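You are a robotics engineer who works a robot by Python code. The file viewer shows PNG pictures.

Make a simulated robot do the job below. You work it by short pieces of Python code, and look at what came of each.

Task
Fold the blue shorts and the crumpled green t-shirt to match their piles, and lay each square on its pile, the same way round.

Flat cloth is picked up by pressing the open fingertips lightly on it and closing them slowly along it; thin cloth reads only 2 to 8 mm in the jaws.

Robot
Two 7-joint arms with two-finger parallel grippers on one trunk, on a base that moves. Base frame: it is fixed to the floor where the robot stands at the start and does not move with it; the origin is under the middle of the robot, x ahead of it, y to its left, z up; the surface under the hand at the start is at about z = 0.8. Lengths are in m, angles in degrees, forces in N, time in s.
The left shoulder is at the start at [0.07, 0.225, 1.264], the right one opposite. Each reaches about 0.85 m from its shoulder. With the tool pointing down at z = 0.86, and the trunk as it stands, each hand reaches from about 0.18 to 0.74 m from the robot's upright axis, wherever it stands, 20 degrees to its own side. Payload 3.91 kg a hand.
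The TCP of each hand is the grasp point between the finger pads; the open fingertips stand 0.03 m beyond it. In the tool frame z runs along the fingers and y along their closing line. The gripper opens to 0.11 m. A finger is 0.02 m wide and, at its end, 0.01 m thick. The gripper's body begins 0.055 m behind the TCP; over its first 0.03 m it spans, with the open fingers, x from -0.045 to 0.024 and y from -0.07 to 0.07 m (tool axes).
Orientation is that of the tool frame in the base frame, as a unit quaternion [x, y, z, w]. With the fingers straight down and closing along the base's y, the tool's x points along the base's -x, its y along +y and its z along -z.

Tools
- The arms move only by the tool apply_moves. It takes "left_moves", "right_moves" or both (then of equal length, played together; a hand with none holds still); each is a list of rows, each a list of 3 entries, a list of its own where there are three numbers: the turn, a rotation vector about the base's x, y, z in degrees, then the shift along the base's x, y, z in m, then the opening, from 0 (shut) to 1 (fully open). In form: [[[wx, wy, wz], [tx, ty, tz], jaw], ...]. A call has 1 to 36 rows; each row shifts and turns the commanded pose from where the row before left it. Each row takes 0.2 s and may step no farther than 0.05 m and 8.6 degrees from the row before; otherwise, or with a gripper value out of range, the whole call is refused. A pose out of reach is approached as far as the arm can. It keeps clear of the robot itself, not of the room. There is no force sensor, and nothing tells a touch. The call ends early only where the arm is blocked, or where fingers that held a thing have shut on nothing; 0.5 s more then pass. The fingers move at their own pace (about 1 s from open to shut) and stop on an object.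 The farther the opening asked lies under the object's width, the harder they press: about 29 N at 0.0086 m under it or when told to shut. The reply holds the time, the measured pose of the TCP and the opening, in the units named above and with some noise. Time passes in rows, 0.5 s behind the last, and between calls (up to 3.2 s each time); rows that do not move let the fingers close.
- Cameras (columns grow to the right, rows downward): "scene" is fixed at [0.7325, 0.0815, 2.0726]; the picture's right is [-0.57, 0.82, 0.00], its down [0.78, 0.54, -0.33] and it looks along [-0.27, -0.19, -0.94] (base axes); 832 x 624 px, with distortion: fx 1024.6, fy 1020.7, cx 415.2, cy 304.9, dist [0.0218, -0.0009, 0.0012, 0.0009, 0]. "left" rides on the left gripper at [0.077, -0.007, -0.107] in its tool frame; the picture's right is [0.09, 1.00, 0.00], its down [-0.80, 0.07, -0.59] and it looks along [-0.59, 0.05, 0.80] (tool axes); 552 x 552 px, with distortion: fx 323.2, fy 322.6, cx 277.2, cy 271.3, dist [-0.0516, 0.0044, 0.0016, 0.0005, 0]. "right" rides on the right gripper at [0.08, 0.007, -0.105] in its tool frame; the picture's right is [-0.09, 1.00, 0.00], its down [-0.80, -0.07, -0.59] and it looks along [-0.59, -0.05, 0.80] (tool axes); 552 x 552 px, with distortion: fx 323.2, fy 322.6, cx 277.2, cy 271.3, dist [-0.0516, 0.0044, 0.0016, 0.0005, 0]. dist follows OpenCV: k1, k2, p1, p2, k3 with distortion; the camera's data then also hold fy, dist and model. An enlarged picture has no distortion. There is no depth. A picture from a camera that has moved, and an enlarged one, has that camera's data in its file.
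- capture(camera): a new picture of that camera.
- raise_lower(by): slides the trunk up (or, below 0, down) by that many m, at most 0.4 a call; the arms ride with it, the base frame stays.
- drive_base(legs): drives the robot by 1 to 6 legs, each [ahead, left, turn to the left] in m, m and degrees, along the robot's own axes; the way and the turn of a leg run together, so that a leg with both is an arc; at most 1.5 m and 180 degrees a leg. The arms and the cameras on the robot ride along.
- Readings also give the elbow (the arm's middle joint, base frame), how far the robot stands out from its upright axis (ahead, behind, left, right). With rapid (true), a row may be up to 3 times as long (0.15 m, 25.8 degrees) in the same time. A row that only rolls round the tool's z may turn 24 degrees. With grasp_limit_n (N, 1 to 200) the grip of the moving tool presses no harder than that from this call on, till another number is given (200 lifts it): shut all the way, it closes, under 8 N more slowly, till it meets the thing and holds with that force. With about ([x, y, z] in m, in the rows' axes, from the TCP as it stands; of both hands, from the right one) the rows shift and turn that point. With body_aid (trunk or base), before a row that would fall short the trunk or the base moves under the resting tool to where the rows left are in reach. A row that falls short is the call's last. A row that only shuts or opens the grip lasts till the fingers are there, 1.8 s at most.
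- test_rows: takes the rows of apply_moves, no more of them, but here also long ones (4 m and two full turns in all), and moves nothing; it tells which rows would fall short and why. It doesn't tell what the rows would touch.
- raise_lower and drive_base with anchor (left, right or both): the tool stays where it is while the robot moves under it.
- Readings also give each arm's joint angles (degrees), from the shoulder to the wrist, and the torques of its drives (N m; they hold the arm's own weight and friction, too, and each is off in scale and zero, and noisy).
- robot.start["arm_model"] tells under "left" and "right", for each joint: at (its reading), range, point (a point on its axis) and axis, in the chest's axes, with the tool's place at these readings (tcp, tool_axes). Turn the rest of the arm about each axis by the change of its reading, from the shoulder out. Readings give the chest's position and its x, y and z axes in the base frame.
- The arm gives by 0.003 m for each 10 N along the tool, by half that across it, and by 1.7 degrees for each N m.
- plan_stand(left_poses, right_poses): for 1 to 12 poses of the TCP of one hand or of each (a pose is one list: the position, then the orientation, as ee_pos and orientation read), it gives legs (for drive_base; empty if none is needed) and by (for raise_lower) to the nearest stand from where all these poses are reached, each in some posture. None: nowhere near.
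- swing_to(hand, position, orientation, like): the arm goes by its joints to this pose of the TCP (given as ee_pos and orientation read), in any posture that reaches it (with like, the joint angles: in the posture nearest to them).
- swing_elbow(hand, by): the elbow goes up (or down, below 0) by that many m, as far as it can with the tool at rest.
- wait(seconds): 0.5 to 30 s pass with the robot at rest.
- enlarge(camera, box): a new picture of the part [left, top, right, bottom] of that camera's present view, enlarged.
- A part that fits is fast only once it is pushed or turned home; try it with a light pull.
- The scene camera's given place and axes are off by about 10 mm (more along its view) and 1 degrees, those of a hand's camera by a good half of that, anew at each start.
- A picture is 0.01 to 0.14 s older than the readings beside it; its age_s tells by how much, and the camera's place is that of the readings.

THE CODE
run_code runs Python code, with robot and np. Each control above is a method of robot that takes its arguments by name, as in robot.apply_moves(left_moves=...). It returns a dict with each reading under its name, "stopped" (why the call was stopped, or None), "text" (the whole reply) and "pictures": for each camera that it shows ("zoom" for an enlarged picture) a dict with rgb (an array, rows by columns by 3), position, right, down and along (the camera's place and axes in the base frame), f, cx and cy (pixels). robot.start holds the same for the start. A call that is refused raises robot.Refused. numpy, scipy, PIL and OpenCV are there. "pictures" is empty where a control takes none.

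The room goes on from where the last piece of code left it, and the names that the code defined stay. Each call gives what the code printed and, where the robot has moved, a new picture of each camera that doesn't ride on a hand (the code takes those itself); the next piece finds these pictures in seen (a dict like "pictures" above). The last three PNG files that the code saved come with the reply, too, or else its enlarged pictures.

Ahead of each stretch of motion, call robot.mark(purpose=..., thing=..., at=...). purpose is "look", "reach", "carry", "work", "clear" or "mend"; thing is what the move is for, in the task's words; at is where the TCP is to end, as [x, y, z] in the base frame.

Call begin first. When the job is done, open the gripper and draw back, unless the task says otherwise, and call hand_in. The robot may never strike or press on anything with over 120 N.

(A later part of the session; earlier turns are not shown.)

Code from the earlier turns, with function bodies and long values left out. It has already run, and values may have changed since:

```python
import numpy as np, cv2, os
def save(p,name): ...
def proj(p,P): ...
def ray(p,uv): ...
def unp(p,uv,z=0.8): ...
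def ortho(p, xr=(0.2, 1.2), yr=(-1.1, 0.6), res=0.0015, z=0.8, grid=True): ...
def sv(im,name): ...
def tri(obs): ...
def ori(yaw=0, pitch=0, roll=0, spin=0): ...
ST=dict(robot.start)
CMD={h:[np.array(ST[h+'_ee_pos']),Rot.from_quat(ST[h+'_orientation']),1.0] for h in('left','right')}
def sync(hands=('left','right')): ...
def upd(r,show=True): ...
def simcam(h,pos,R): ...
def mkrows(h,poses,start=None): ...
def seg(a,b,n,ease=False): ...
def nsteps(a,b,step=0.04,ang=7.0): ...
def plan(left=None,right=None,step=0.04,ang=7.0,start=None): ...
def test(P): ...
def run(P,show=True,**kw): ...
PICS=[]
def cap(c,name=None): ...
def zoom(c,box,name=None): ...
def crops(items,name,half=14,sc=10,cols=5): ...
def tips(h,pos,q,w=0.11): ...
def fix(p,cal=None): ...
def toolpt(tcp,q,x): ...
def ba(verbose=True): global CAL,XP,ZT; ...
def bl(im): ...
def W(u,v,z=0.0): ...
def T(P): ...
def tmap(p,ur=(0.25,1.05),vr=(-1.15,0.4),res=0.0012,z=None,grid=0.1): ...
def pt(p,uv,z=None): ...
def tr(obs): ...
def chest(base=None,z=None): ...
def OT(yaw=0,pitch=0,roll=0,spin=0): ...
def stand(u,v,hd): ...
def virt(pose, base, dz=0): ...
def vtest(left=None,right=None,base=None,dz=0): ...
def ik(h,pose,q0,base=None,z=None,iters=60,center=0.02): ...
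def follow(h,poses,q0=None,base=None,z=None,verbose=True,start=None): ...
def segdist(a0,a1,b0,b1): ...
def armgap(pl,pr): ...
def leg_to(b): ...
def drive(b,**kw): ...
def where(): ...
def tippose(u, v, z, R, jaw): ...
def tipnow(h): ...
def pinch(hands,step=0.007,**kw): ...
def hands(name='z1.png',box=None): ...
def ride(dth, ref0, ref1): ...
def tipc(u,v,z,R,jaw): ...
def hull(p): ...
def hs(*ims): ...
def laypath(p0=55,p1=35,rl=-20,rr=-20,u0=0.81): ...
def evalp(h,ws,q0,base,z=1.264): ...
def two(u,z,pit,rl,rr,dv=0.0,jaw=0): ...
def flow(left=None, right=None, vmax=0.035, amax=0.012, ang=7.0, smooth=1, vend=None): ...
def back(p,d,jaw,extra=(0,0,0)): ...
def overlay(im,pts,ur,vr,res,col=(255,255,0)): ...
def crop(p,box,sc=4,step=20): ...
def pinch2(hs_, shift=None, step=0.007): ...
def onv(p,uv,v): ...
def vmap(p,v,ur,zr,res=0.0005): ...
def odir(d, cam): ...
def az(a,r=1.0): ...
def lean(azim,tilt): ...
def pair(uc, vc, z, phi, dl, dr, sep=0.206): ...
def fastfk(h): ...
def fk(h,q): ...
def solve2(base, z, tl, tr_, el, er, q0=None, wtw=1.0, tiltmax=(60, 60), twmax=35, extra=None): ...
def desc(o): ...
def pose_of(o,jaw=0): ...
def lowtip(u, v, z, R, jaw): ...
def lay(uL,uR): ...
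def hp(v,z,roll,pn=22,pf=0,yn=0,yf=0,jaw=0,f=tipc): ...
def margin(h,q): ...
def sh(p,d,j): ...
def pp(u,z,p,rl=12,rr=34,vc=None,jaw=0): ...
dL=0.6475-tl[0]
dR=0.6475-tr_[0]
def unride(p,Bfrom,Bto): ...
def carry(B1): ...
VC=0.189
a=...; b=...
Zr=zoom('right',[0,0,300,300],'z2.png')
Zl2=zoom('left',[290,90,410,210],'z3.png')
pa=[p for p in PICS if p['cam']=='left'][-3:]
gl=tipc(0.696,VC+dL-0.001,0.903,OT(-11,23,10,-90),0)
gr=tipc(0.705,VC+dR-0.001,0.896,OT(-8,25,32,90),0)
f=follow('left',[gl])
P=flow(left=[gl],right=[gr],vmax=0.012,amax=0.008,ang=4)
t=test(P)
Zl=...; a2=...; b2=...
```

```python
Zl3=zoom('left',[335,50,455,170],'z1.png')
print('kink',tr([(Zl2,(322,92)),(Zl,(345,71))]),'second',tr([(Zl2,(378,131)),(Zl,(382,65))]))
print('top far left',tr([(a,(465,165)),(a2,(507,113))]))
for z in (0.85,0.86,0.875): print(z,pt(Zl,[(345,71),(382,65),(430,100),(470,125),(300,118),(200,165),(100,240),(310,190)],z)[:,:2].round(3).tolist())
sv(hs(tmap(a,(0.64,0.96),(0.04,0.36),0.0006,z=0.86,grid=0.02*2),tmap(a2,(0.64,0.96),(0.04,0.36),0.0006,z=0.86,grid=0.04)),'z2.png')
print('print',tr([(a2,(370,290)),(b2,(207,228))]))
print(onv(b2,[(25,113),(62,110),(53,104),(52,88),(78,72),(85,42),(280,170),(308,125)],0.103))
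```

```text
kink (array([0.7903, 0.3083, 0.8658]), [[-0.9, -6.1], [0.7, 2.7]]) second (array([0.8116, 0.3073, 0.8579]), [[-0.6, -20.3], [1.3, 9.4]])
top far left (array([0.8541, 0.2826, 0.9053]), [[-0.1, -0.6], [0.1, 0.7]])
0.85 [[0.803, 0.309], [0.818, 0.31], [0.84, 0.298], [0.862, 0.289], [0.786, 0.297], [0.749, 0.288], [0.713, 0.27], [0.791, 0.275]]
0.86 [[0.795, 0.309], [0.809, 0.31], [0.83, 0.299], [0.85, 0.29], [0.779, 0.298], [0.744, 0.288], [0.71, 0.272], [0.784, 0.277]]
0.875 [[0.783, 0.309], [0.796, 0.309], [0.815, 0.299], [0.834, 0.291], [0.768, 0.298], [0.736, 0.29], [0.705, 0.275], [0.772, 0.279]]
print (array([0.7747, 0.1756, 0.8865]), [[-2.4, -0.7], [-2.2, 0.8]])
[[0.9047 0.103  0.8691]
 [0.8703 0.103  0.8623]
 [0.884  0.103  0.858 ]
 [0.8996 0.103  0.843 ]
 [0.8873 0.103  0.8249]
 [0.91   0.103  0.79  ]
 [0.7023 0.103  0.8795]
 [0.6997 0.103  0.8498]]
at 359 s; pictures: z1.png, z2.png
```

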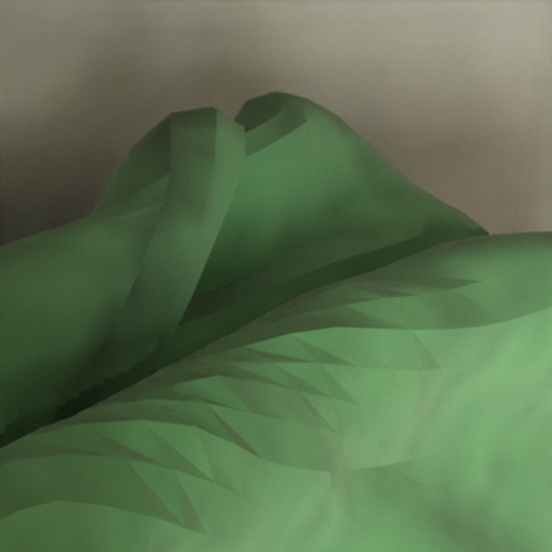

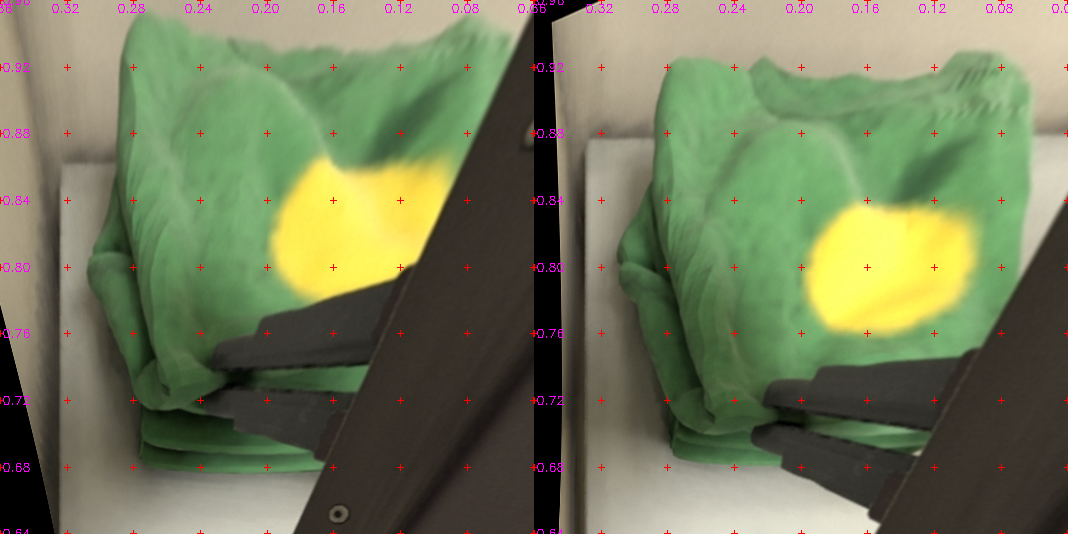

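```python
VC=0.190
K=[pp(0.728,0.955,32,rl=11,rr=33),pp(0.785,1.025,42,rl=11,rr=33),pp(0.85,1.068,50,rl=11,rr=33),pp(0.905,1.070,54,rl=11,rr=33)]
K3=[pp(0.942,1.05,57,rl=11,rr=33)]
fl=follow('left',[k[0] for k in K+K3]); fr=follow('right',[k[1] for k in K+K3])
print([hull(k[0]).max(0).round(3).tolist() for k in K+K3], hull(K3[0][1]).max(0))
P=flow(left=[k[0] for k in K],right=[k[1] for k in K],vmax=0.026,amax=0.009,vend=0.006)
t=test({'left':P['left']+[K3[0][0]],'right':P['right']+[K3[0][1]]})
if 'every row' in t['text']:
    robot.mark(purpose='mend',thing='green t-shirt',at=K[-1][0][0].tolist())
    run(P); where(); print(tipnow('left'),tipnow('right'))
    a,b=hands('z1.png')
```

```text
left [0.71 0.23 0.98] err 0.000 0.0 worst 0.000 [ 100.   42. -116.   85.  -46.  -13.   22.] elb [0.31 0.26 1.29] j5 [0.58 0.2  1.21]
   left [0.77 0.23 1.05] err 0.000 0.0 worst 0.000 [ 101.   41. -111.   81.  -42.  -14.   21.] elb [0.32 0.25 1.3 ] j5 [0.6  0.2  1.25]
   left [0.83 0.23 1.09] err 0.000 0.0 worst 0.000 [ 100.   34. -108.   70.  -36.  -13.   18.] elb [0.35 0.23 1.3 ] j5 [0.63 0.2  1.26]
   left [0.88 0.23 1.09] err 0.000 0.0 worst 0.000 [  96.   25. -108.   54.  -30.   -9.   15.] elb [0.39 0.2  1.28] j5 [0.67 0.19 1.24]
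   left [0.92 0.23 1.07] err 0.000 0.0 worst 0.000 [  90.   16. -108.   39.  -24.   -5.   13.] elb [0.42 0.17 1.26] j5 [0.7  0.19 1.21]
   right [0.71 0.11 0.98] err 0.000 0.0 worst 0.000 [ 81.   6. -96.  74. -41. -31.  66.] elb [ 0.62 -0.32  1.22] j5 [ 0.64 -0.04  1.17]
   right [0.77 0.11 1.04] err 0.000 0.0 worst 0.000 [ 88.   7. -95.  72. -41. -32.  60.] elb [ 0.62 -0.33  1.25] j5 [ 0.66 -0.04  1.22]
   right [0.83 0.11 1.08] err 0.000 0.0 worst 0.000 [ 91.   6. -98.  64. -35. -29.  52.] elb [ 0.62 -0.32  1.27] j5 [ 0.69 -0.05  1.24]
   right [0.88 0.11 1.08] err 0.000 0.0 worst 0.000 [  90.    3. -101.   52.  -28.  -24.   45.] elb [ 0.61 -0.31  1.26] j5 [ 0.73 -0.05  1.22]
   right [0.92 0.11 1.06] err 0.000 0.0 worst 0.000 [  87.   -1. -104.   39.  -21.  -18.   40.] elb [ 0.6  -0.29  1.24] j5 [ 0.75 -0.05  1.19]
[[0.748, 0.314, 1.126], [0.787, 0.314, 1.189], [0.838, 0.314, 1.223], [0.886, 0.314, 1.219], [0.917, 0.314, 1.195]] [0.93130097 0.11789655 1.19353759]
every row is in reach
t 362.3 stopped None base [0.1431, -0.2718, 12.0] chest [0.1517, -0.2681, 1.2651]
  left [0.9073, 0.0782, 1.0873] [0.651, 0.605, 0.357, 0.289] w 0.0059 q [97.1, 26.1, -109.5, 57.0, -29.7, -9.8, 16.9] elb [0.412, 0.134, 1.293]
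  right [0.8911, -0.0414, 1.0851] [0.651, -0.57, 0.167, -0.472] w 0.0067 q [91.1, 3.6, -101.3, 53.3, -28.6, -23.9, 46.2] elb [0.554, -0.413, 1.267]
left [0.8811 0.2301 1.0873] cmd [0.8812 0.2311 1.0873] w 0.0059 elb [0.38 0.2  1.29] tq [20.87, 0.54, 7.48, -2.84, 1.48, -0.41, -0.03]
right [0.8853 0.1095 1.0851] cmd [0.8846 0.1101 1.0848] w 0.0067 elb [ 0.62 -0.31  1.27] tq [20.75, 0.22, 7.94, -1.45, 1.38, -0.53, 0.1]
[0.9063 0.2271 1.0689] [0.9095 0.1183 1.0673]
at 363 s; pictures: scene, z1.png
```

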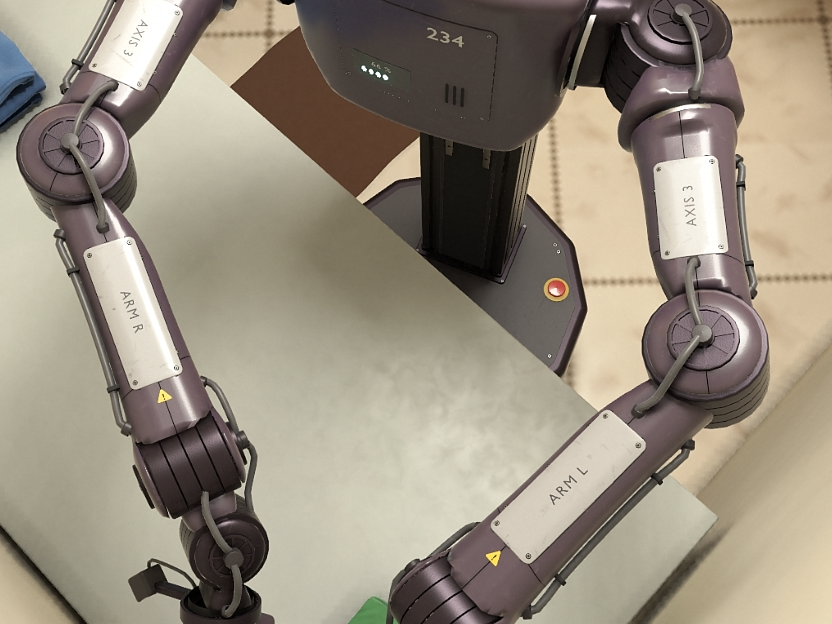

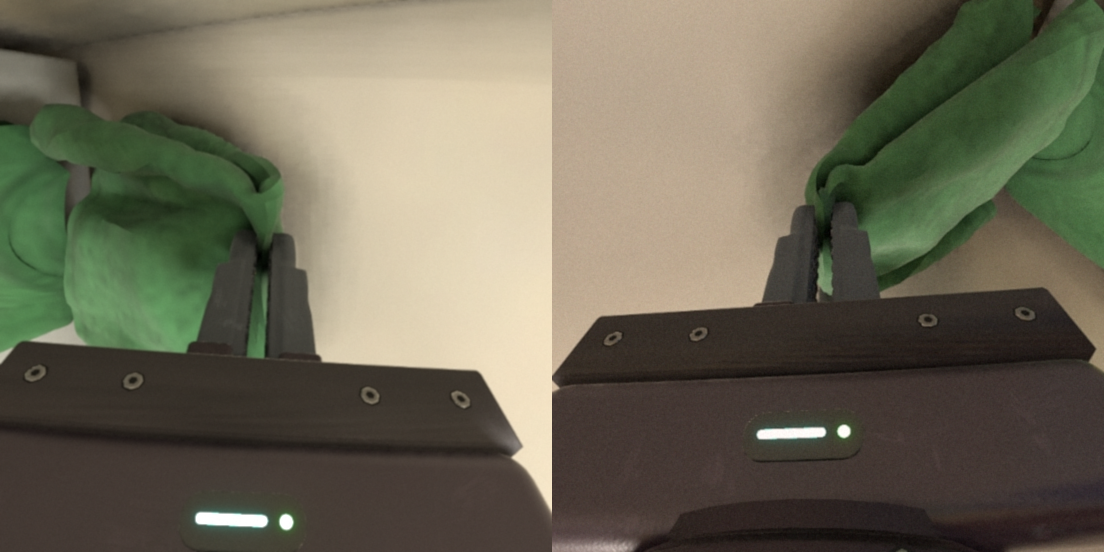

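```python
print('hem L',tr([(a,(30,132)),(b,(441,207))]))
def pq(u,z,p,y=-11,rl=11,rr=33,vc=0.185,du=0.0):
    return tipc(u+du,vc+dL,z,OT(y,p,rl,-90),0),tipc(u-du,vc+dR,z,OT(y,p,rr,90),0)
K=[pq(0.938,1.056,56,du=0.003)]
fl=follow('left',[k[0] for k in K]); fr=follow('right',[k[1] for k in K])
print(hull(K[0][0]).max(0),hull(K[0][1]).max(0))
P=flow(left=[k[0] for k in K],right=[k[1] for k in K],vmax=0.012,amax=0.005,ang=4); t=test(P)
if 'every row' in t['text'] and hull(K[0][0])[:,1].max()<0.336:
    robot.mark(purpose='carry',thing='green t-shirt',at=pq(0.712,0.885,28)[0][0].tolist())
    run(P); where(); print(tipnow('left'),tipnow('right'))
    a,b=hands('z1.png')
```

```text
hem L (array([0.8786, 0.278 , 0.8841]), [[1.4, -0.1], [0.8, 0.3]])
   left [0.92 0.23 1.07] err 0.000 0.0 worst 0.000 [  91.   17. -111.   37.  -21.    8.    7.] elb [0.42 0.17 1.26] j5 [0.69 0.21 1.22]
   right [0.91 0.11 1.07] err 0.000 0.0 worst 0.000 [  87.   -6. -101.   38.  -29.  -29.   48.] elb [ 0.59 -0.26  1.25] j5 [ 0.73 -0.02  1.2 ]
[0.90919558 0.33235871 1.20223892] [0.91337409 0.13567637 1.20113013]
every row is in reach
t 365.7 stopped None base [0.1431, -0.2718, 12.0] chest [0.152, -0.2679, 1.2651]
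  left [0.9419, 0.0729, 1.0722] [0.698, 0.537, 0.335, 0.335] w 0.0059 q [92.1, 19.2, -110.4, 39.7, -21.2, 6.9, 7.4] elb [0.432, 0.103, 1.269]
  right [0.9177, -0.0456, 1.07] [-0.592, 0.62, -0.226, 0.461] w 0.0067 q [87.7, -5.2, -100.8, 39.1, -29.3, -30.2, 47.7] elb [0.541, -0.369, 1.249]
left [0.9161 0.2307 1.0722] cmd [0.9159 0.2309 1.0725] w 0.0059 elb [0.41 0.17 1.27] tq [22.34, 0.33, 6.54, -3.03, 1.73, -0.26, -0.01]
right [0.9122 0.1099 1.07  ] cmd [0.9114 0.1094 1.0701] w 0.0067 elb [ 0.6  -0.27  1.25] tq [20.08, 0.3, 5.62, -1.51, 1.45, -0.64, 0.13]
[0.9408 0.2228 1.0547] [0.9383 0.1138 1.0531]
at 366 s; pictures: scene, z1.png
```

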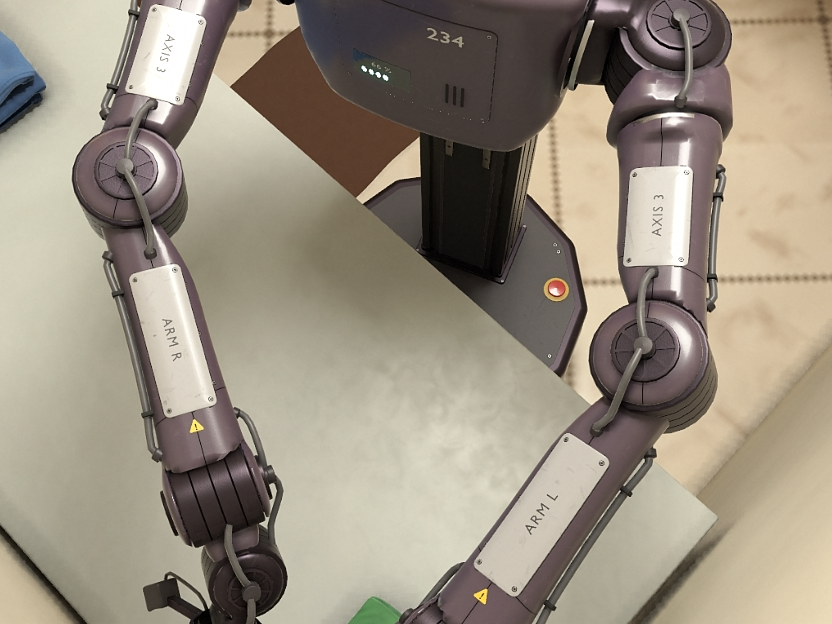

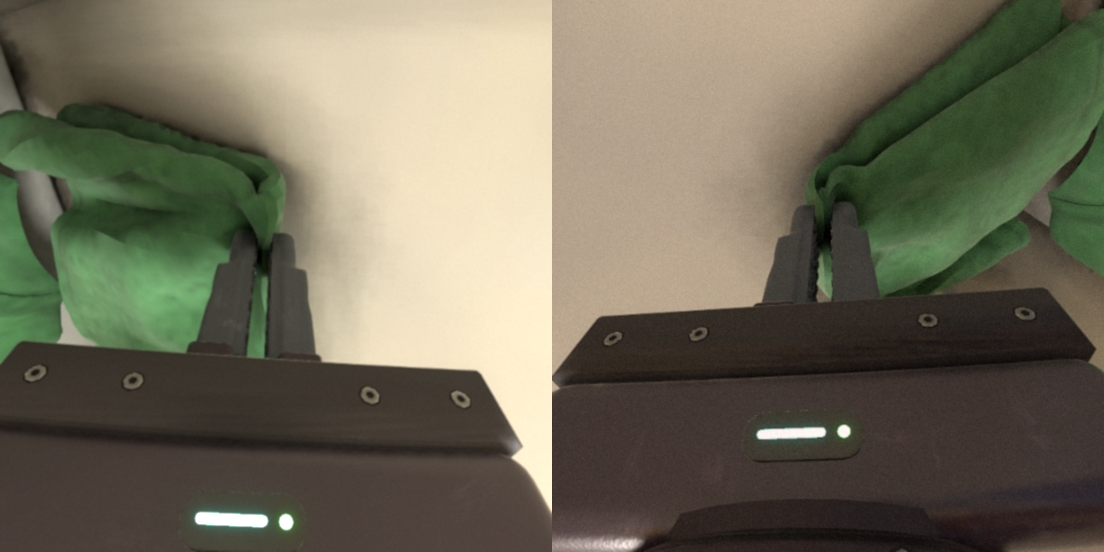

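```python
where(); print(tipnow('left'),tipnow('right'))
a,b=hands('z1.png')
print('hem L',tr([(a,(-3,140)),(b,(478,235))]))
sv(hs(crop(a,(0,60,300,360),2.5),crop(b,(252,0,552,300),2.5)),'z2.png')
print(pt(a,[(15,178),(22,240),(58,295),(60,338)],0.853),pt(b,[(497,195),(500,235),(552,272),(500,203),(552,205)],0.853))
```

```text
left [0.9161 0.2307 1.0722] cmd [0.9159 0.2309 1.0725] w 0.0059 elb [0.41 0.17 1.27] tq [22.34, 0.33, 6.54, -3.03, 1.73, -0.26, -0.01]
right [0.9122 0.1099 1.07  ] cmd [0.9114 0.1094 1.0701] w 0.0067 elb [ 0.6  -0.27  1.25] tq [20.08, 0.3, 5.62, -1.51, 1.45, -0.64, 0.13]
[0.9408 0.2228 1.0547] [0.9383 0.1138 1.0531]
hem L (array([0.9035, 0.276 , 0.8716]), [[-5.7, 1.0], [-3.3, -1.4]])
[[0.9127 0.2462 0.853 ]
 [0.899  0.2009 0.853 ]
 [0.9047 0.1428 0.853 ]
 [0.8901 0.1017 0.853 ]] [[0.9087 0.2396 0.853 ]
 [0.8878 0.2799 0.853 ]
 [0.8341 0.281  0.853 ]
 [0.903  0.2457 0.853 ]
 [0.8688 0.2188 0.853 ]]
at 367 s; pictures: z1.png, z2.png
```

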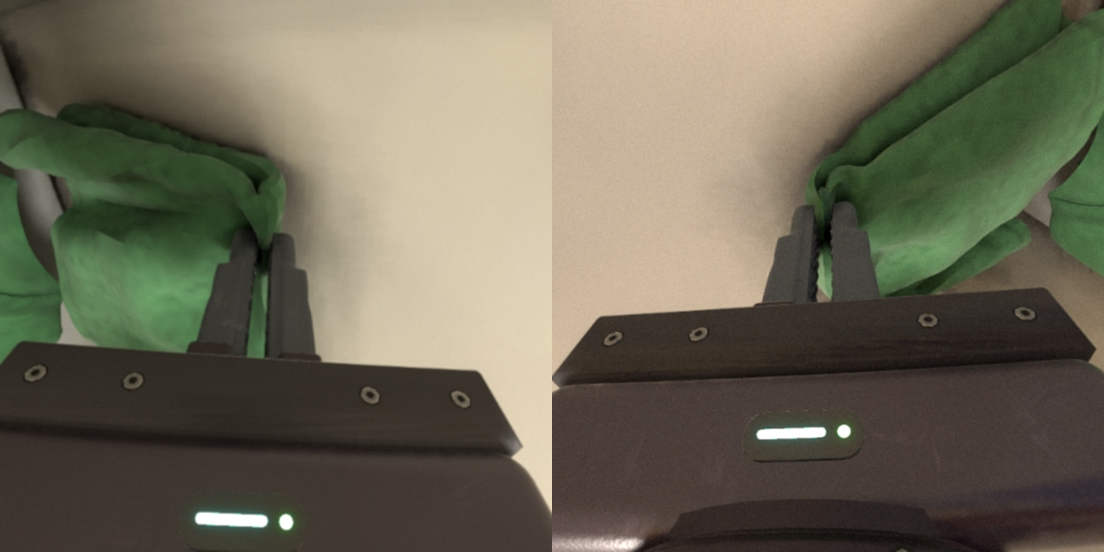

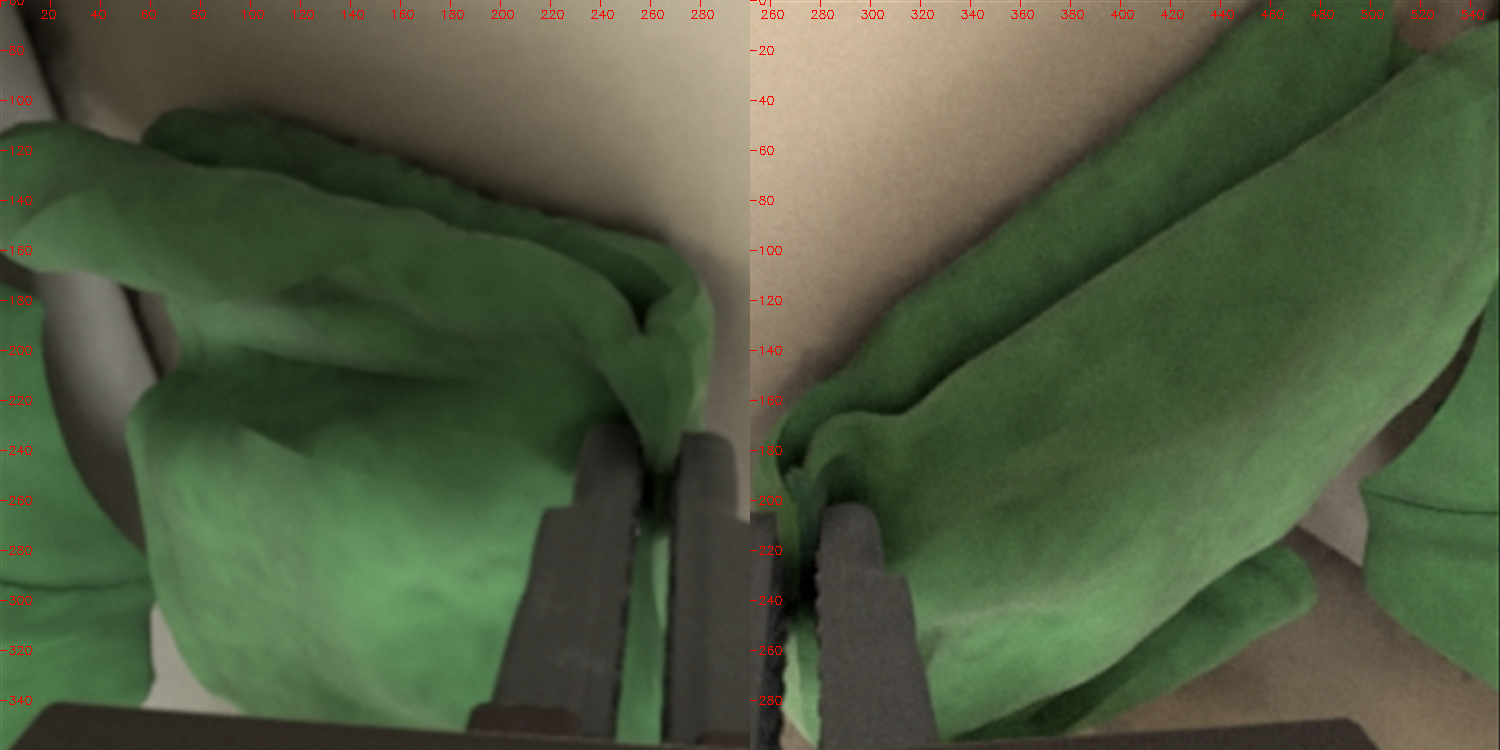

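```python
K1=[pq(0.936,1.029,56,du=0.003)]
K2=[pq(0.89,1.025,53,du=0.002),pq(0.845,1.016,48,du=0.001),pq(0.79,0.992,40,vc=0.186),pq(0.748,0.953,33,vc=0.187),pq(0.724,0.915,29,vc=0.188),pq(0.714,0.890,28,vc=0.188)]
fl=follow('left',[k[0] for k in K1+K2],verbose=False)
ev=[round(T(x[1][3])[1],3) for x in fl]; hv=[round(hull(k[0])[:,1].max(),3) for k in K1+K2]; print(ev,hv)
P=flow(left=[k[0] for k in K1],right=[k[1] for k in K1],vmax=0.012,amax=0.008,vend=0.008)
kl,kr=list(CMD['left']),list(CMD['right']); CMD['left'],CMD['right']=list(K1[-1][0]),list(K1[-1][1])
P2=flow(left=[k[0] for k in K2],right=[k[1] for k in K2],vmax=0.02,amax=0.01,vend=0.006); CMD['left'],CMD['right']=kl,kr
P={h:P[h]+P2[h] for h in P}; t=test(P)
if 'every row' in t['text'] and max(ev)<0.266 and max(hv)<0.336:
    robot.mark(purpose='carry',thing='green t-shirt',at=K2[-1][0][0].tolist())
    run(P); where(); print(tipnow('left'),tipnow('right'))
    a,b=hands('z1.png')
    sv(hs(tmap(a,(0.64,0.96),(0.04,0.36),0.0006,z=0.86,grid=0.04),tmap(a,(0.64,0.96),(0.04,0.36),0.0006,z=0.885,grid=0.04)),'z2.png')
```

```text
[np.float64(0.171), np.float64(0.217), np.float64(0.24), np.float64(0.255), np.float64(0.261), np.float64(0.262), np.float64(0.262)] [np.float64(0.332), np.float64(0.332), np.float64(0.331), np.float64(0.33), np.float64(0.328), np.float64(0.328), np.float64(0.328)]
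every row is in reach
t 371.8 stopped None base [0.1431, -0.2718, 12.0] chest [0.1506, -0.2677, 1.2643]
  left [0.7284, 0.11, 0.9165] [0.781, 0.568, 0.214, 0.148] w 0.0057 q [96.2, 42.4, -122.6, 82.2, -36.1, -7.4, 10.6] elb [0.354, 0.198, 1.279]
  right [0.7072, -0.0096, 0.9121] [-0.585, 0.726, -0.034, 0.36] w 0.0065 q [72.1, 1.5, -94.5, 68.2, -39.3, -40.3, 71.0] elb [0.537, -0.405, 1.171]
left [0.6994 0.2313 0.9165] cmd [0.6993 0.2319 0.916 ] w 0.0057 elb [0.32 0.25 1.28] tq [16.64, -0.57, 8.49, -1.98, 0.82, -0.24, -0.08]
right [0.6987 0.1098 0.9121] cmd [0.6993 0.1107 0.9122] w 0.0065 elb [ 0.6  -0.31  1.17] tq [16.26, -2.62, 8.52, 2.0, 0.94, -0.35, 0.07]
[0.7133 0.2254 0.8891] [0.7143 0.1158 0.8856]
at 372 s; pictures: scene, z1.png, z2.png
```

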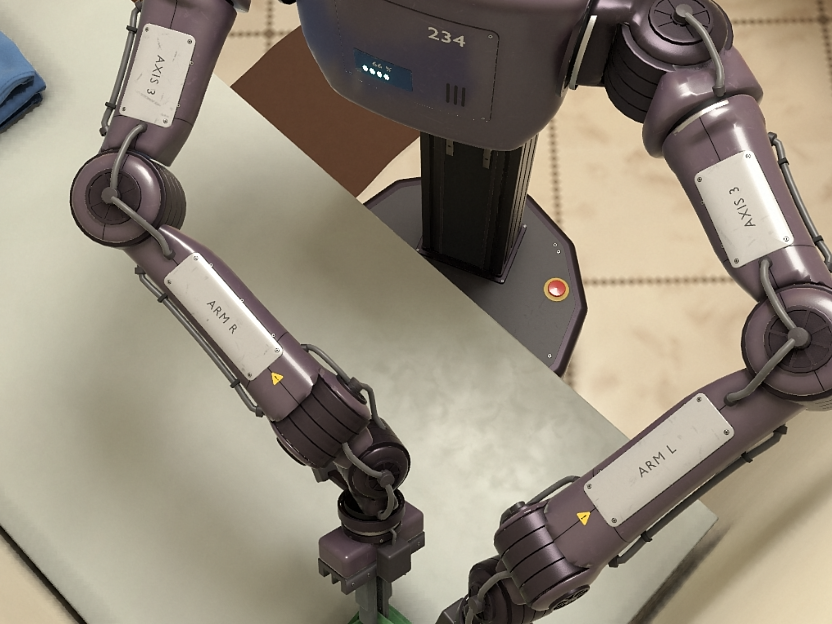

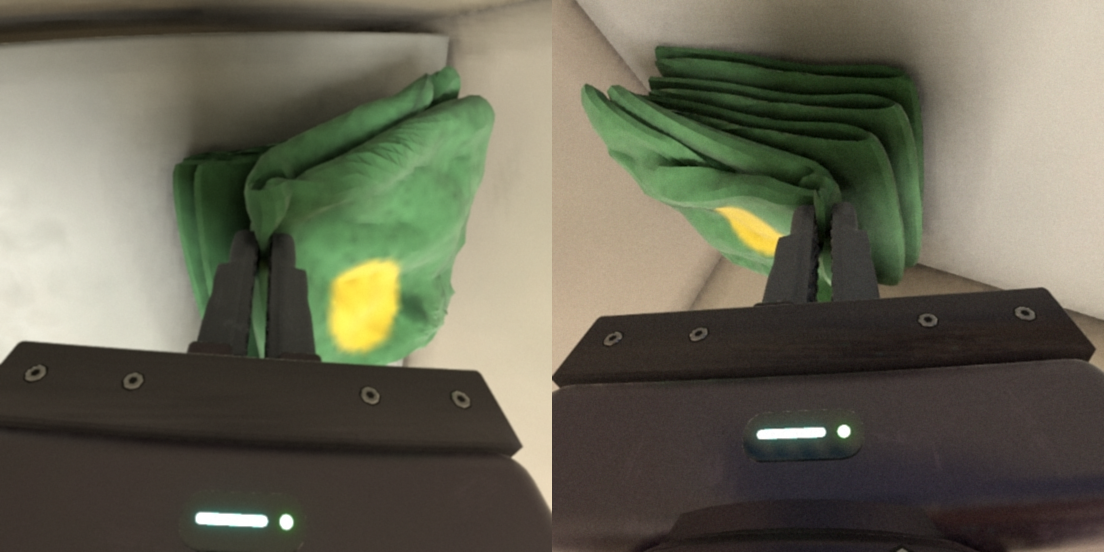

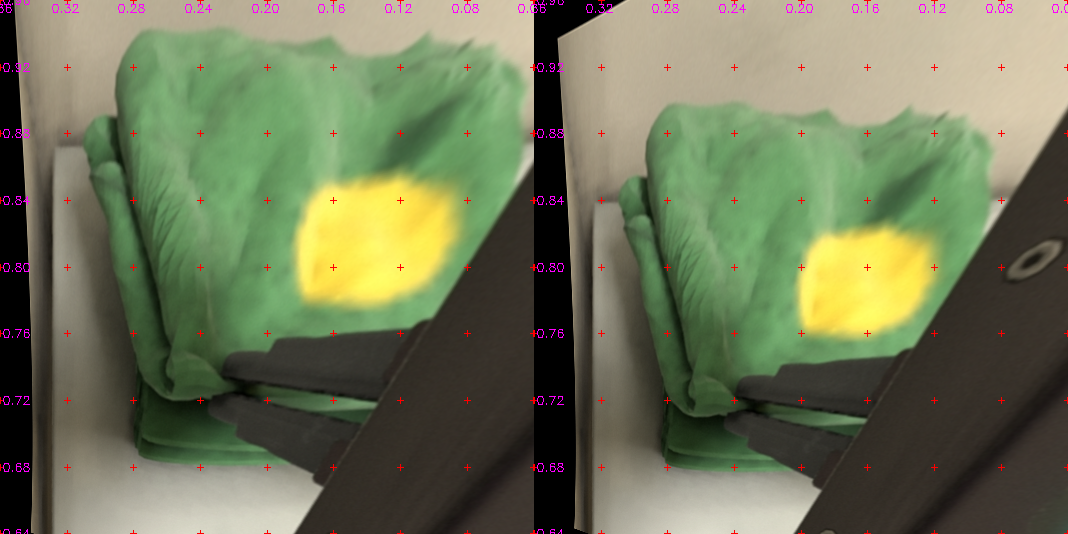

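```python
Zl=zoom('left',[380,40,520,180],'z1.png'); Zr=zoom('right',[10,20,210,220],'z2.png')
Zl2=zoom('left',[300,200,500,400],'z3.png')
print('print',tr([(a,(364,304)),(b,(205,232))]))
for z in (0.85,0.86,0.87,0.88): print(z,'L',pt(a,[(425,75),(448,68),(458,78),(475,96),(493,110),(448,310),(440,335),(400,362),(250,165)],z)[:,:2].round(3).tolist(),'\n   R',pt(b,[(32,85),(60,86),(98,103),(98,78),(280,160),(315,135)],z)[:,:2].round(3).tolist())
```

```text
print (array([0.7847, 0.1714, 0.8881]), [[-1.0, -0.3], [-0.9, 0.4]])
0.85 L [[0.866, 0.306], [0.889, 0.309], [0.902, 0.303], [0.927, 0.289], [0.956, 0.277], [0.954, 0.068], [0.95, 0.032], [0.884, 0.025], [0.73, 0.268]] 
   R [[0.928, 0.09], [0.89, 0.089], [0.861, 0.101], [0.839, 0.081], [0.728, 0.125], [0.703, 0.103]]
0.86 L [[0.853, 0.306], [0.875, 0.309], [0.888, 0.303], [0.911, 0.29], [0.938, 0.278], [0.936, 0.082], [0.932, 0.048], [0.871, 0.042], [0.726, 0.27]] 
   R [[0.901, 0.081], [0.866, 0.08], [0.84, 0.09], [0.82, 0.073], [0.72, 0.113], [0.697, 0.092]]
0.87 L [[0.841, 0.306], [0.862, 0.309], [0.873, 0.303], [0.895, 0.291], [0.921, 0.28], [0.919, 0.096], [0.915, 0.064], [0.857, 0.058], [0.721, 0.272]] 
   R [[0.873, 0.072], [0.843, 0.071], [0.819, 0.08], [0.802, 0.064], [0.712, 0.1], [0.691, 0.082]]
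0.88 L [[0.829, 0.306], [0.848, 0.309], [0.859, 0.303], [0.879, 0.292], [0.903, 0.282], [0.902, 0.11], [0.898, 0.08], [0.844, 0.074], [0.717, 0.274]] 
   R [[0.846, 0.062], [0.819, 0.062], [0.798, 0.07], [0.783, 0.056], [0.703, 0.088], [0.686, 0.071]]
at 372 s; pictures: z1.png, z2.png, z3.png
```

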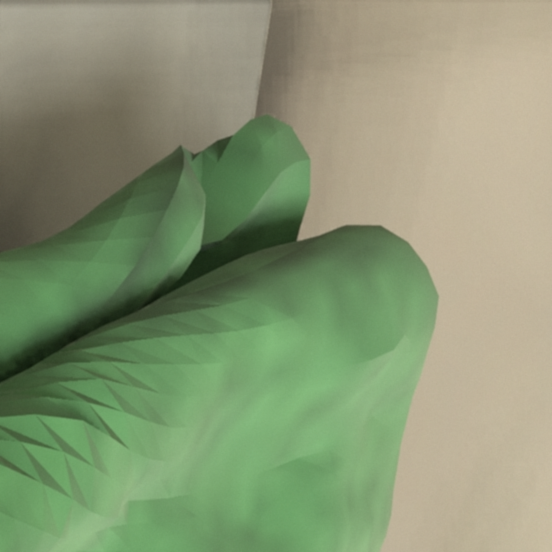

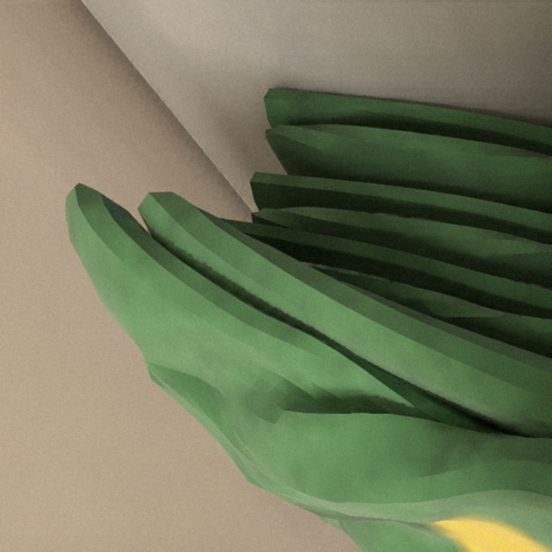

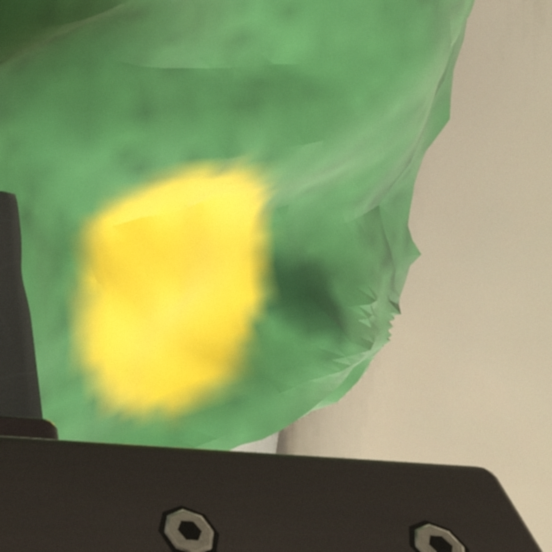

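```python
l1,r1=pq(0.704,0.879,25,vc=0.188)
jo=0.026/0.11
l2,r2=sh(l1,(-0.006,0,0.001),jo),sh(r1,(-0.006,0,0.001),jo)
L=[sh(l2,(-0.014,-0.003,0.022),jo),tipc(0.70,0.205,0.965,OT(-11,18,12,-90),jo)]
R=[sh(r2,(-0.014,-0.008,0.022),jo),tipc(0.69,0.06,0.955,OT(-8,22,33,90),jo)]
fl=follow('left',[l1,l2]+L,verbose=False); ev=[round(T(x[1][3])[1],3) for x in fl]; hv=[round(hull(k)[:,1].max(),3) for k in [l1,l2]+L]; print(ev,hv)
P=flow(left=[l1],right=[r1],vmax=0.008,amax=0.008,ang=4)
t=test({'left':P['left']+[l2]+L,'right':P['right']+[r2]+R})
if 'every row' in t['text'] and max(ev)<0.268:
    run(P,show=False)
    kl,kr=list(CMD['left']),list(CMD['right']); CMD['left'],CMD['right']=list(l2),list(r2)
    P2=flow(left=L,right=R,vmax=0.025,amax=0.008,vend=0.015); CMD['left'],CMD['right']=kl,kr
    P2={'left':[(l1[0],l1[1],0.15),l2,l2]+P2['left'],'right':[(r1[0],r1[1],0.15),r2,r2]+P2['right']}
    robot.mark(purpose='clear',thing='green t-shirt',at=L[-1][0].tolist())
    run(P2); where()
    a,b=hands('z1.png')
    sv(hs(tmap(a,(0.64,0.96),(0.04,0.36),0.0006,z=0.88,grid=0.04),tmap(b,(0.64,0.96),(0.04,0.36),0.0006,z=0.88,grid=0.04)),'z2.png')
```

```text
[np.float64(0.255), np.float64(0.258), np.float64(0.267), np.float64(0.242)] [np.float64(0.327), np.float64(0.327), np.float64(0.324), np.float64(0.292)]
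every row is in reach
t 376.4 stopped None base [0.1431, -0.2718, 12.0] chest [0.1506, -0.2681, 1.2635]
  left [0.7137, 0.0809, 0.9933] [0.799, 0.572, 0.171, 0.071] w 0.0262 q [106.6, 37.0, -119.8, 84.9, -57.2, -1.5, 17.6] elb [0.369, 0.177, 1.326]
  right [0.6755, -0.0708, 0.9788] [-0.598, 0.73, 0.014, 0.332] w 0.0256 q [74.8, 16.1, -84.6, 90.3, -55.7, -38.3, 80.4] elb [0.551, -0.48, 1.188]
left [0.6898 0.2001 0.9933] cmd [0.6899 0.2006 0.9929] w 0.0262 elb [0.33 0.24 1.33] tq [16.6, -0.48, 8.66, -1.9, 0.59, -0.28, -0.05]
right [0.6778 0.0442 0.9788] cmd [0.6784 0.0451 0.9783] w 0.0256 elb [ 0.62 -0.38  1.19] tq [16.24, -0.95, 9.27, 1.97, 0.84, -0.42, 0.14]
at 376 s; pictures: scene, z1.png, z2.png
```

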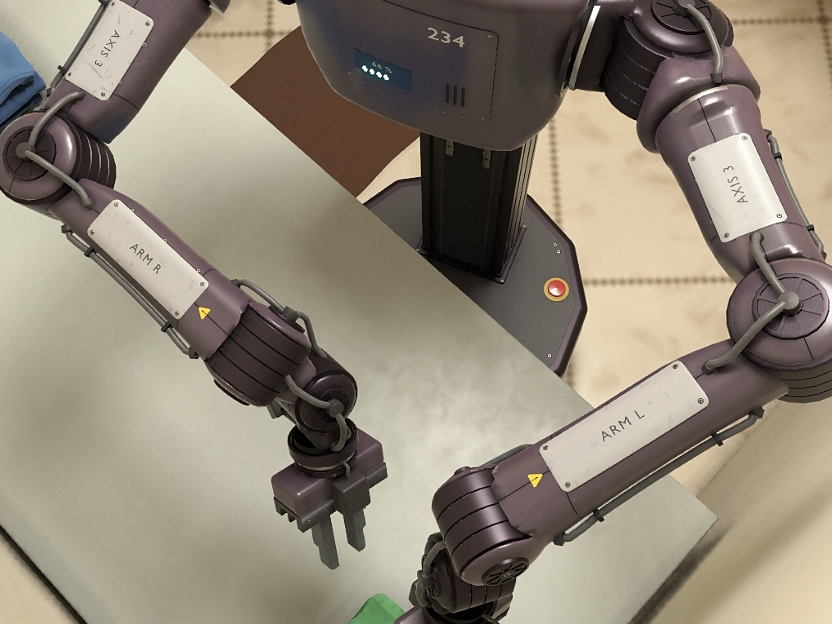

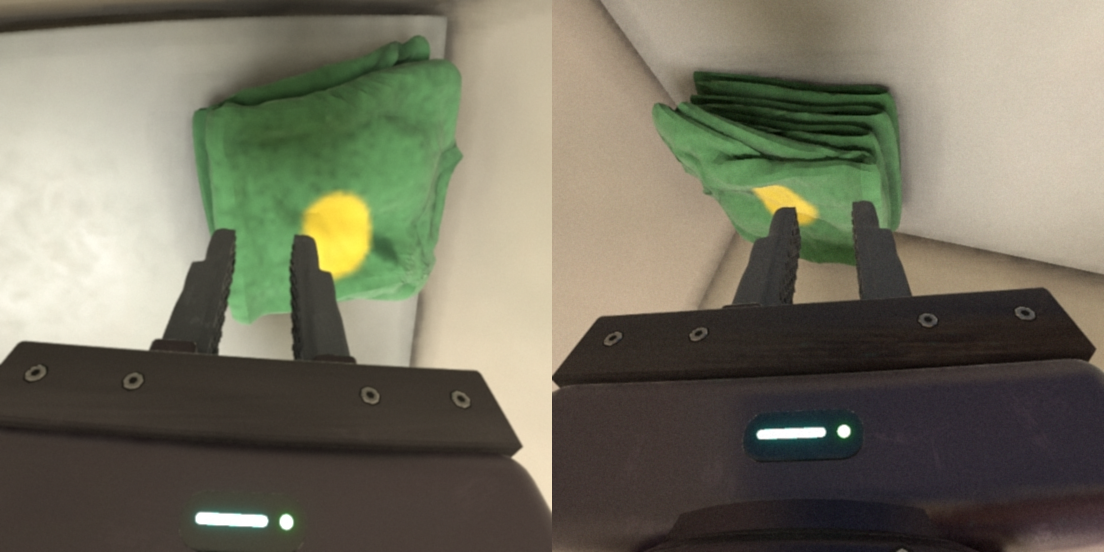

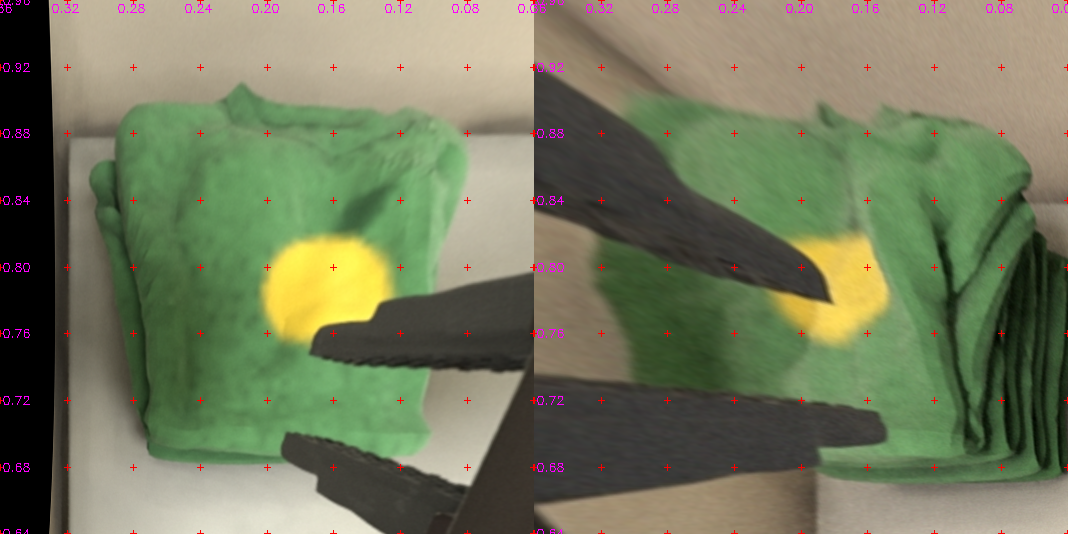

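```python
a_old,b_old=[p for p in PICS if p['cam']=='left'][-2],[p for p in PICS if p['cam']=='right'][-2]
Zl=zoom('left',[170,20,490,340],'z1.png'); Zr=zoom('right',[85,40,365,320],'z2.png')
Zs=zoom('scene',[320,560,440,624],'z3.png')
print('print',tr([(a,(336,235)),(b,(235,205))]))
print('neck L',tr([(a,(462,155)),(b,(153,193))]))
```

```text
print (array([0.7806, 0.1696, 0.8865]), [[-0.7, -0.1], [-0.6, 0.1]])
neck L (array([0.9232, 0.2135, 0.8663]), [[-1.1, -0.3], [-0.8, 0.3]])
at 376 s; pictures: z1.png, z2.png, z3.png
```

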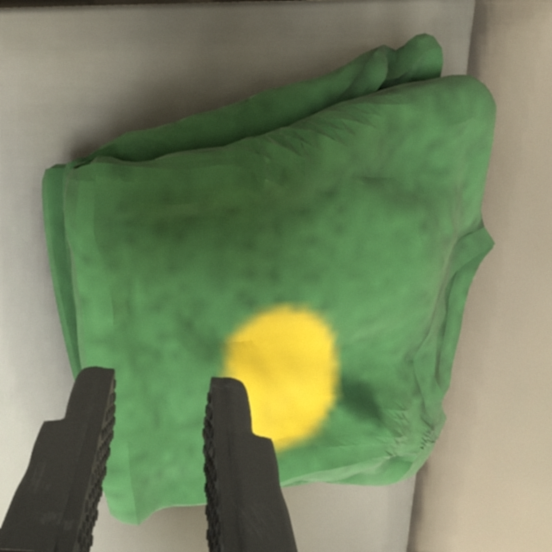

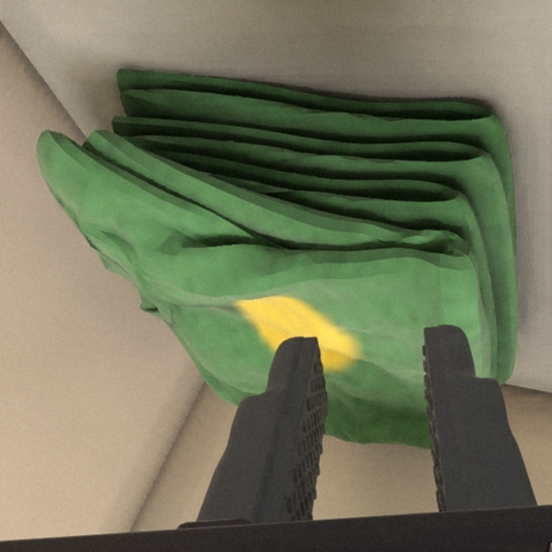

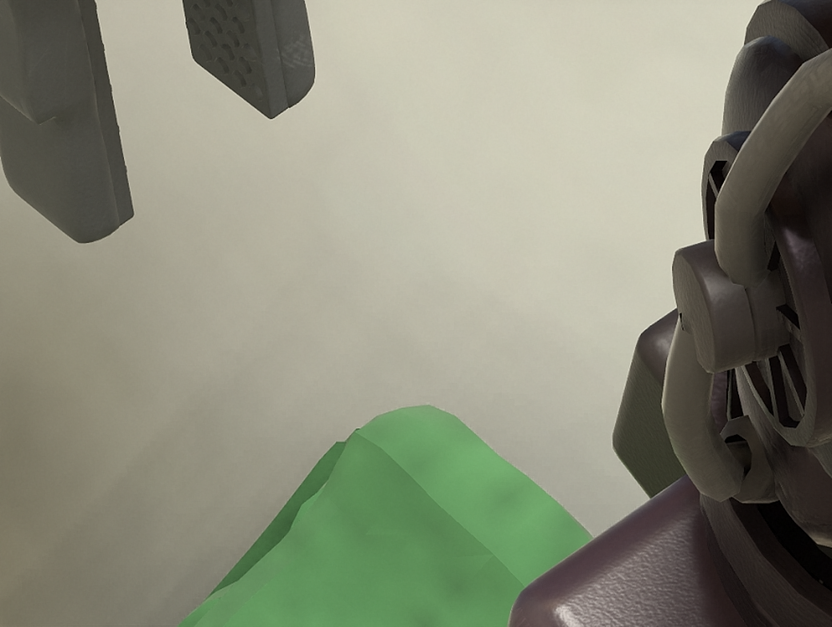

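```python
Zl2=zoom('left',[330,220,470,360]); Zr2=zoom('right',[90,70,230,210]); sv(hs(Zl2['rgb'],Zr2['rgb']),'z1.png')
print('top R',tr([(Zl,(412,474)),(Zr,(45,131))]),tr([(Zl,(395,484)),(Zr,(50,130))]))
print('top R two right views',tr([(b_old,(33,85)),(Zr,(47,130))]),'hem R',tr([(b_old,(61,86)),(Zr,(100,130))]))
print('pile corners',tr([(b_old,(104,46)),(Zr,(120,69))]),tr([(b_old,(98,78)),(Zr,(115,117))]))
print('hem L',tr([(a_old,(448,68)),(Zl,(425,34))]),'top L',tr([(a_old,(488,102)),(Zl,(488,88))]))
for z in (0.85,0.86,0.87): print(z,pt(Zr,[(47,130),(100,130),(200,172),(300,210),(420,232),(465,240)],z)[:,:2].round(3).tolist())
for z in (0.86,0.875): print(z,pt(Zl,[(425,34),(385,46),(300,85),(200,115),(110,145),(470,75),(380,92),(290,125),(150,160)],z)[:,:2].round(3).tolist())
```

```text
top R (array([0.8829, 0.075 , 0.8683]), [[-5.5, -2.1], [-8.2, 2.6]]) (array([0.8713, 0.0709, 0.8706]), [[-1.7, -0.7], [-2.6, 0.8]])
top R two right views (array([0.8731, 0.0718, 0.8695]), [[-0.1, -0.4], [0.1, 0.6]]) hem R (array([0.8447, 0.0715, 0.8682]), [[-0.2, -1.4], [0.2, 2.0]])
pile corners (array([0.8862, 0.091 , 0.8054]), [[-0.0, 0.3], [0.0, -0.5]]) (array([0.8852, 0.1014, 0.8256]), [[-0.0, -0.0], [0.0, 0.1]])
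hem L (array([0.8637, 0.3086, 0.8684]), [[-0.3, 0.6], [0.5, -1.0]]) top L (array([0.8901, 0.2864, 0.8824]), [[-1.5, 2.3], [2.1, -3.8]])
0.85 [[0.903, 0.09], [0.869, 0.087], [0.825, 0.106], [0.779, 0.123], [0.721, 0.127], [0.7, 0.129]]
0.86 [[0.888, 0.08], [0.855, 0.078], [0.814, 0.096], [0.77, 0.112], [0.716, 0.116], [0.696, 0.117]]
0.87 [[0.872, 0.071], [0.842, 0.069], [0.802, 0.085], [0.762, 0.1], [0.71, 0.104], [0.692, 0.106]]
0.86 [[0.87, 0.31], [0.849, 0.306], [0.806, 0.294], [0.758, 0.285], [0.718, 0.277], [0.899, 0.293], [0.848, 0.288], [0.801, 0.278], [0.734, 0.27]]
0.875 [[0.858, 0.307], [0.838, 0.304], [0.798, 0.292], [0.753, 0.284], [0.714, 0.277], [0.885, 0.291], [0.837, 0.287], [0.793, 0.278], [0.73, 0.27]]
at 376 s; pictures: z1.png
```

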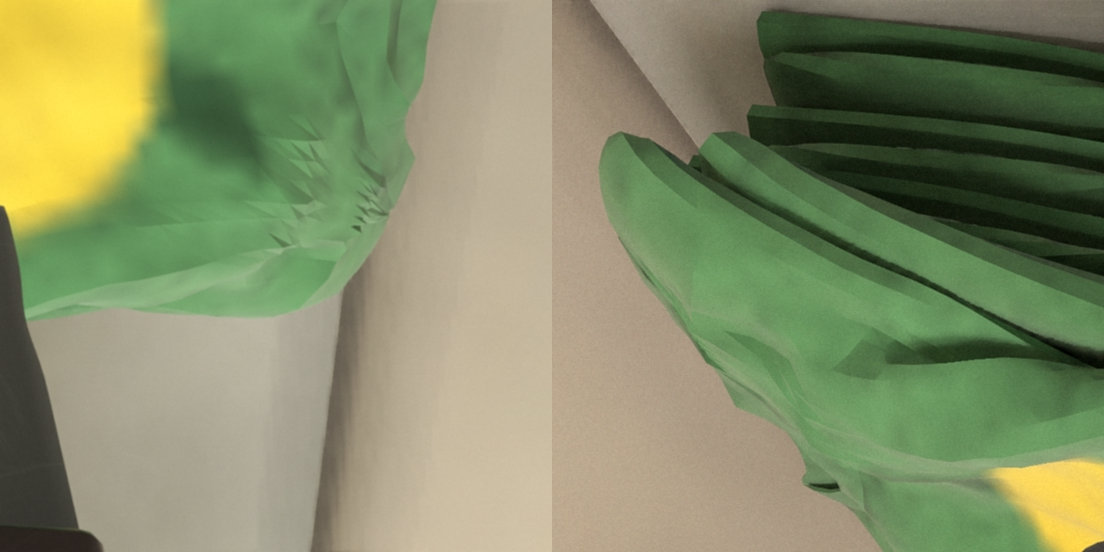

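```python
for z in (0.868,0.878): print(z,pt(Zl,[(495,105),(490,170),(482,220),(494,242),(465,290),(450,370),(445,420),(430,458)],z)[:,:2].round(3).tolist())
sc=cap('scene')
for z in (0.95,1.0,1.05,1.1,1.15):
    print(z,(pt(sc,[(437,107)],z)[:,:2]-[0.161,-0.301]).round(3),(pt(sc,[(470,66)],z)[:,:2]-[0.097,-0.303]).round(3))
JG=0.04/0.11
def g1(al,tl_,ar,tr2):
    RL=odir(lean(al,tl_),az(al)); RR=odir(lean(ar,tr2),-az(ar))
    return tippose(0.895,0.255,0.864,RL,JG),tippose(0.882,0.100,0.860,RR,JG)
for cfg in [(55,28,45,36),(60,25,50,35),(45,30,45,38)]:
    gl,gr=g1(*cfg); print(cfg,'hull',hull(gl).max(0).round(3),hull(gr).min(0).round(3),round(np.linalg.norm(hull(gl)[:,None]-hull(gr)[None],axis=-1).min(),3))
    for bb in [(0.187,-0.244,21.7),(0.22,-0.20,15),(0.25,-0.20,18),(0.25,-0.23,15)]:
        B=stand(*bb)
        fl=follow('left',[gl],base=B,z=1.265,verbose=False); fr=follow('right',[gr],base=B,z=1.265,verbose=False)
        print('   ',bb,fl[0][0].round(),T(fl[0][1][3]).round(2),fr[0][0].round(),vtest([gl],[gr],B)[:60])
```

```text
0.868 [[0.91, 0.279], [0.913, 0.25], [0.913, 0.226], [0.924, 0.213], [0.908, 0.189], [0.906, 0.141], [0.908, 0.107], [0.901, 0.08]]
0.878 [[0.899, 0.278], [0.902, 0.251], [0.902, 0.228], [0.913, 0.215], [0.898, 0.192], [0.896, 0.146], [0.898, 0.113], [0.891, 0.088]]
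0.95 [[0.057 0.049]] [[0.048 0.04 ]]
1.0 [[0.079 0.069]] [[0.073 0.061]]
1.05 [[0.1  0.09]] [[0.098 0.081]]
1.1 [[0.122 0.11 ]] [[0.123 0.102]]
1.15 [[0.144 0.13 ]] [[0.148 0.123]]
(55, 28, 45, 36) hull [0.946 0.305 1.057] [ 0.742 -0.04   0.902] 0.066
    (0.187, -0.244, 21.7) [  83.   -3. -145.   18.  -40.   21.   -6.] [0.45 0.07 1.21] [ 60. -20.  -9.  16.   0. -41.  -3.] left hand would fall short: row 1 (row 1: the arm is stretch
    (0.22, -0.2, 15) [  81.   -1. -145.   16.  -48.   20.   -9.] [0.52 0.1  1.2 ] [ 69. -21. -65.   7. -34. -20.  61.] every row is in reach
    (0.25, -0.2, 18) [  77.   -7. -145.    5.  -52.   23.  -14.] [0.53 0.08 1.18] [ 66.  -3. -78.  41. -40. -26.  84.] every row is in reach
    (0.25, -0.23, 15) [  79.    0. -145.   10.  -49.   22.  -14.] [0.54 0.07 1.19] [ 67. -21. -64.  14. -33. -26.  63.] every row is in reach
(60, 25, 50, 35) hull [0.953 0.312 1.056] [ 0.749 -0.047  0.905] 0.075
    (0.187, -0.244, 21.7) [  84.   -2. -145.   21.  -39.   20.   -1.] [0.45 0.08 1.22] [ 60. -20.  -3.  16.   0. -42. -12.] left hand would fall short: row 1 (row 1: the arm is stretch
    (0.22, -0.2, 15) [  84.    1. -145.   20.  -48.   21.   -3.] [0.52 0.1  1.22] [ 68. -20. -42.   6. -29. -29.  34.] left hand would fall short: row 1 (row 1: the arm is stretch
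    (0.25, -0.2, 18) [  82.   -4. -145.   16.  -51.   23.   -6.] [0.54 0.1  1.21] [ 68.  -3. -79.  38. -41. -22.  80.] every row is in reach
    (0.25, -0.23, 15) [  77.   -2. -145.    4.  -52.   27.  -13.] [0.54 0.06 1.18] [ 64. -21. -46.  14. -29. -33.  40.] every row is in reach
(45, 30, 45, 38) hull [0.94  0.3   1.058] [ 0.741 -0.041  0.897] 0.043
    (0.187, -0.244, 21.7) [  81.   -3. -145.   16.  -36.   20.  -15.] [0.45 0.07 1.2 ] [ 59. -20.  -9.  16.   0. -39.  -2.] left hand would fall short: row 1 (row 1: the arm is stretch
    (0.22, -0.2, 15) [  78.   -2. -145.    9.  -44.   21.  -20.] [0.51 0.09 1.19] [ 69. -15. -78.  19. -35. -17.  75.] every row is in reach
    (0.25, -0.2, 18) [  85.    4. -134.   29.  -47.    7.  -22.] [0.53 0.13 1.23] [ 65.  -1. -79.  45. -37. -27.  84.] every row is in reach
    (0.25, -0.23, 15) [  86.   12. -135.   33.  -45.    7.  -22.] [0.53 0.13 1.23] [ 68. -18. -78.  21. -34. -21.  77.] every row is in reach
at 376 s; pictures: scene
```

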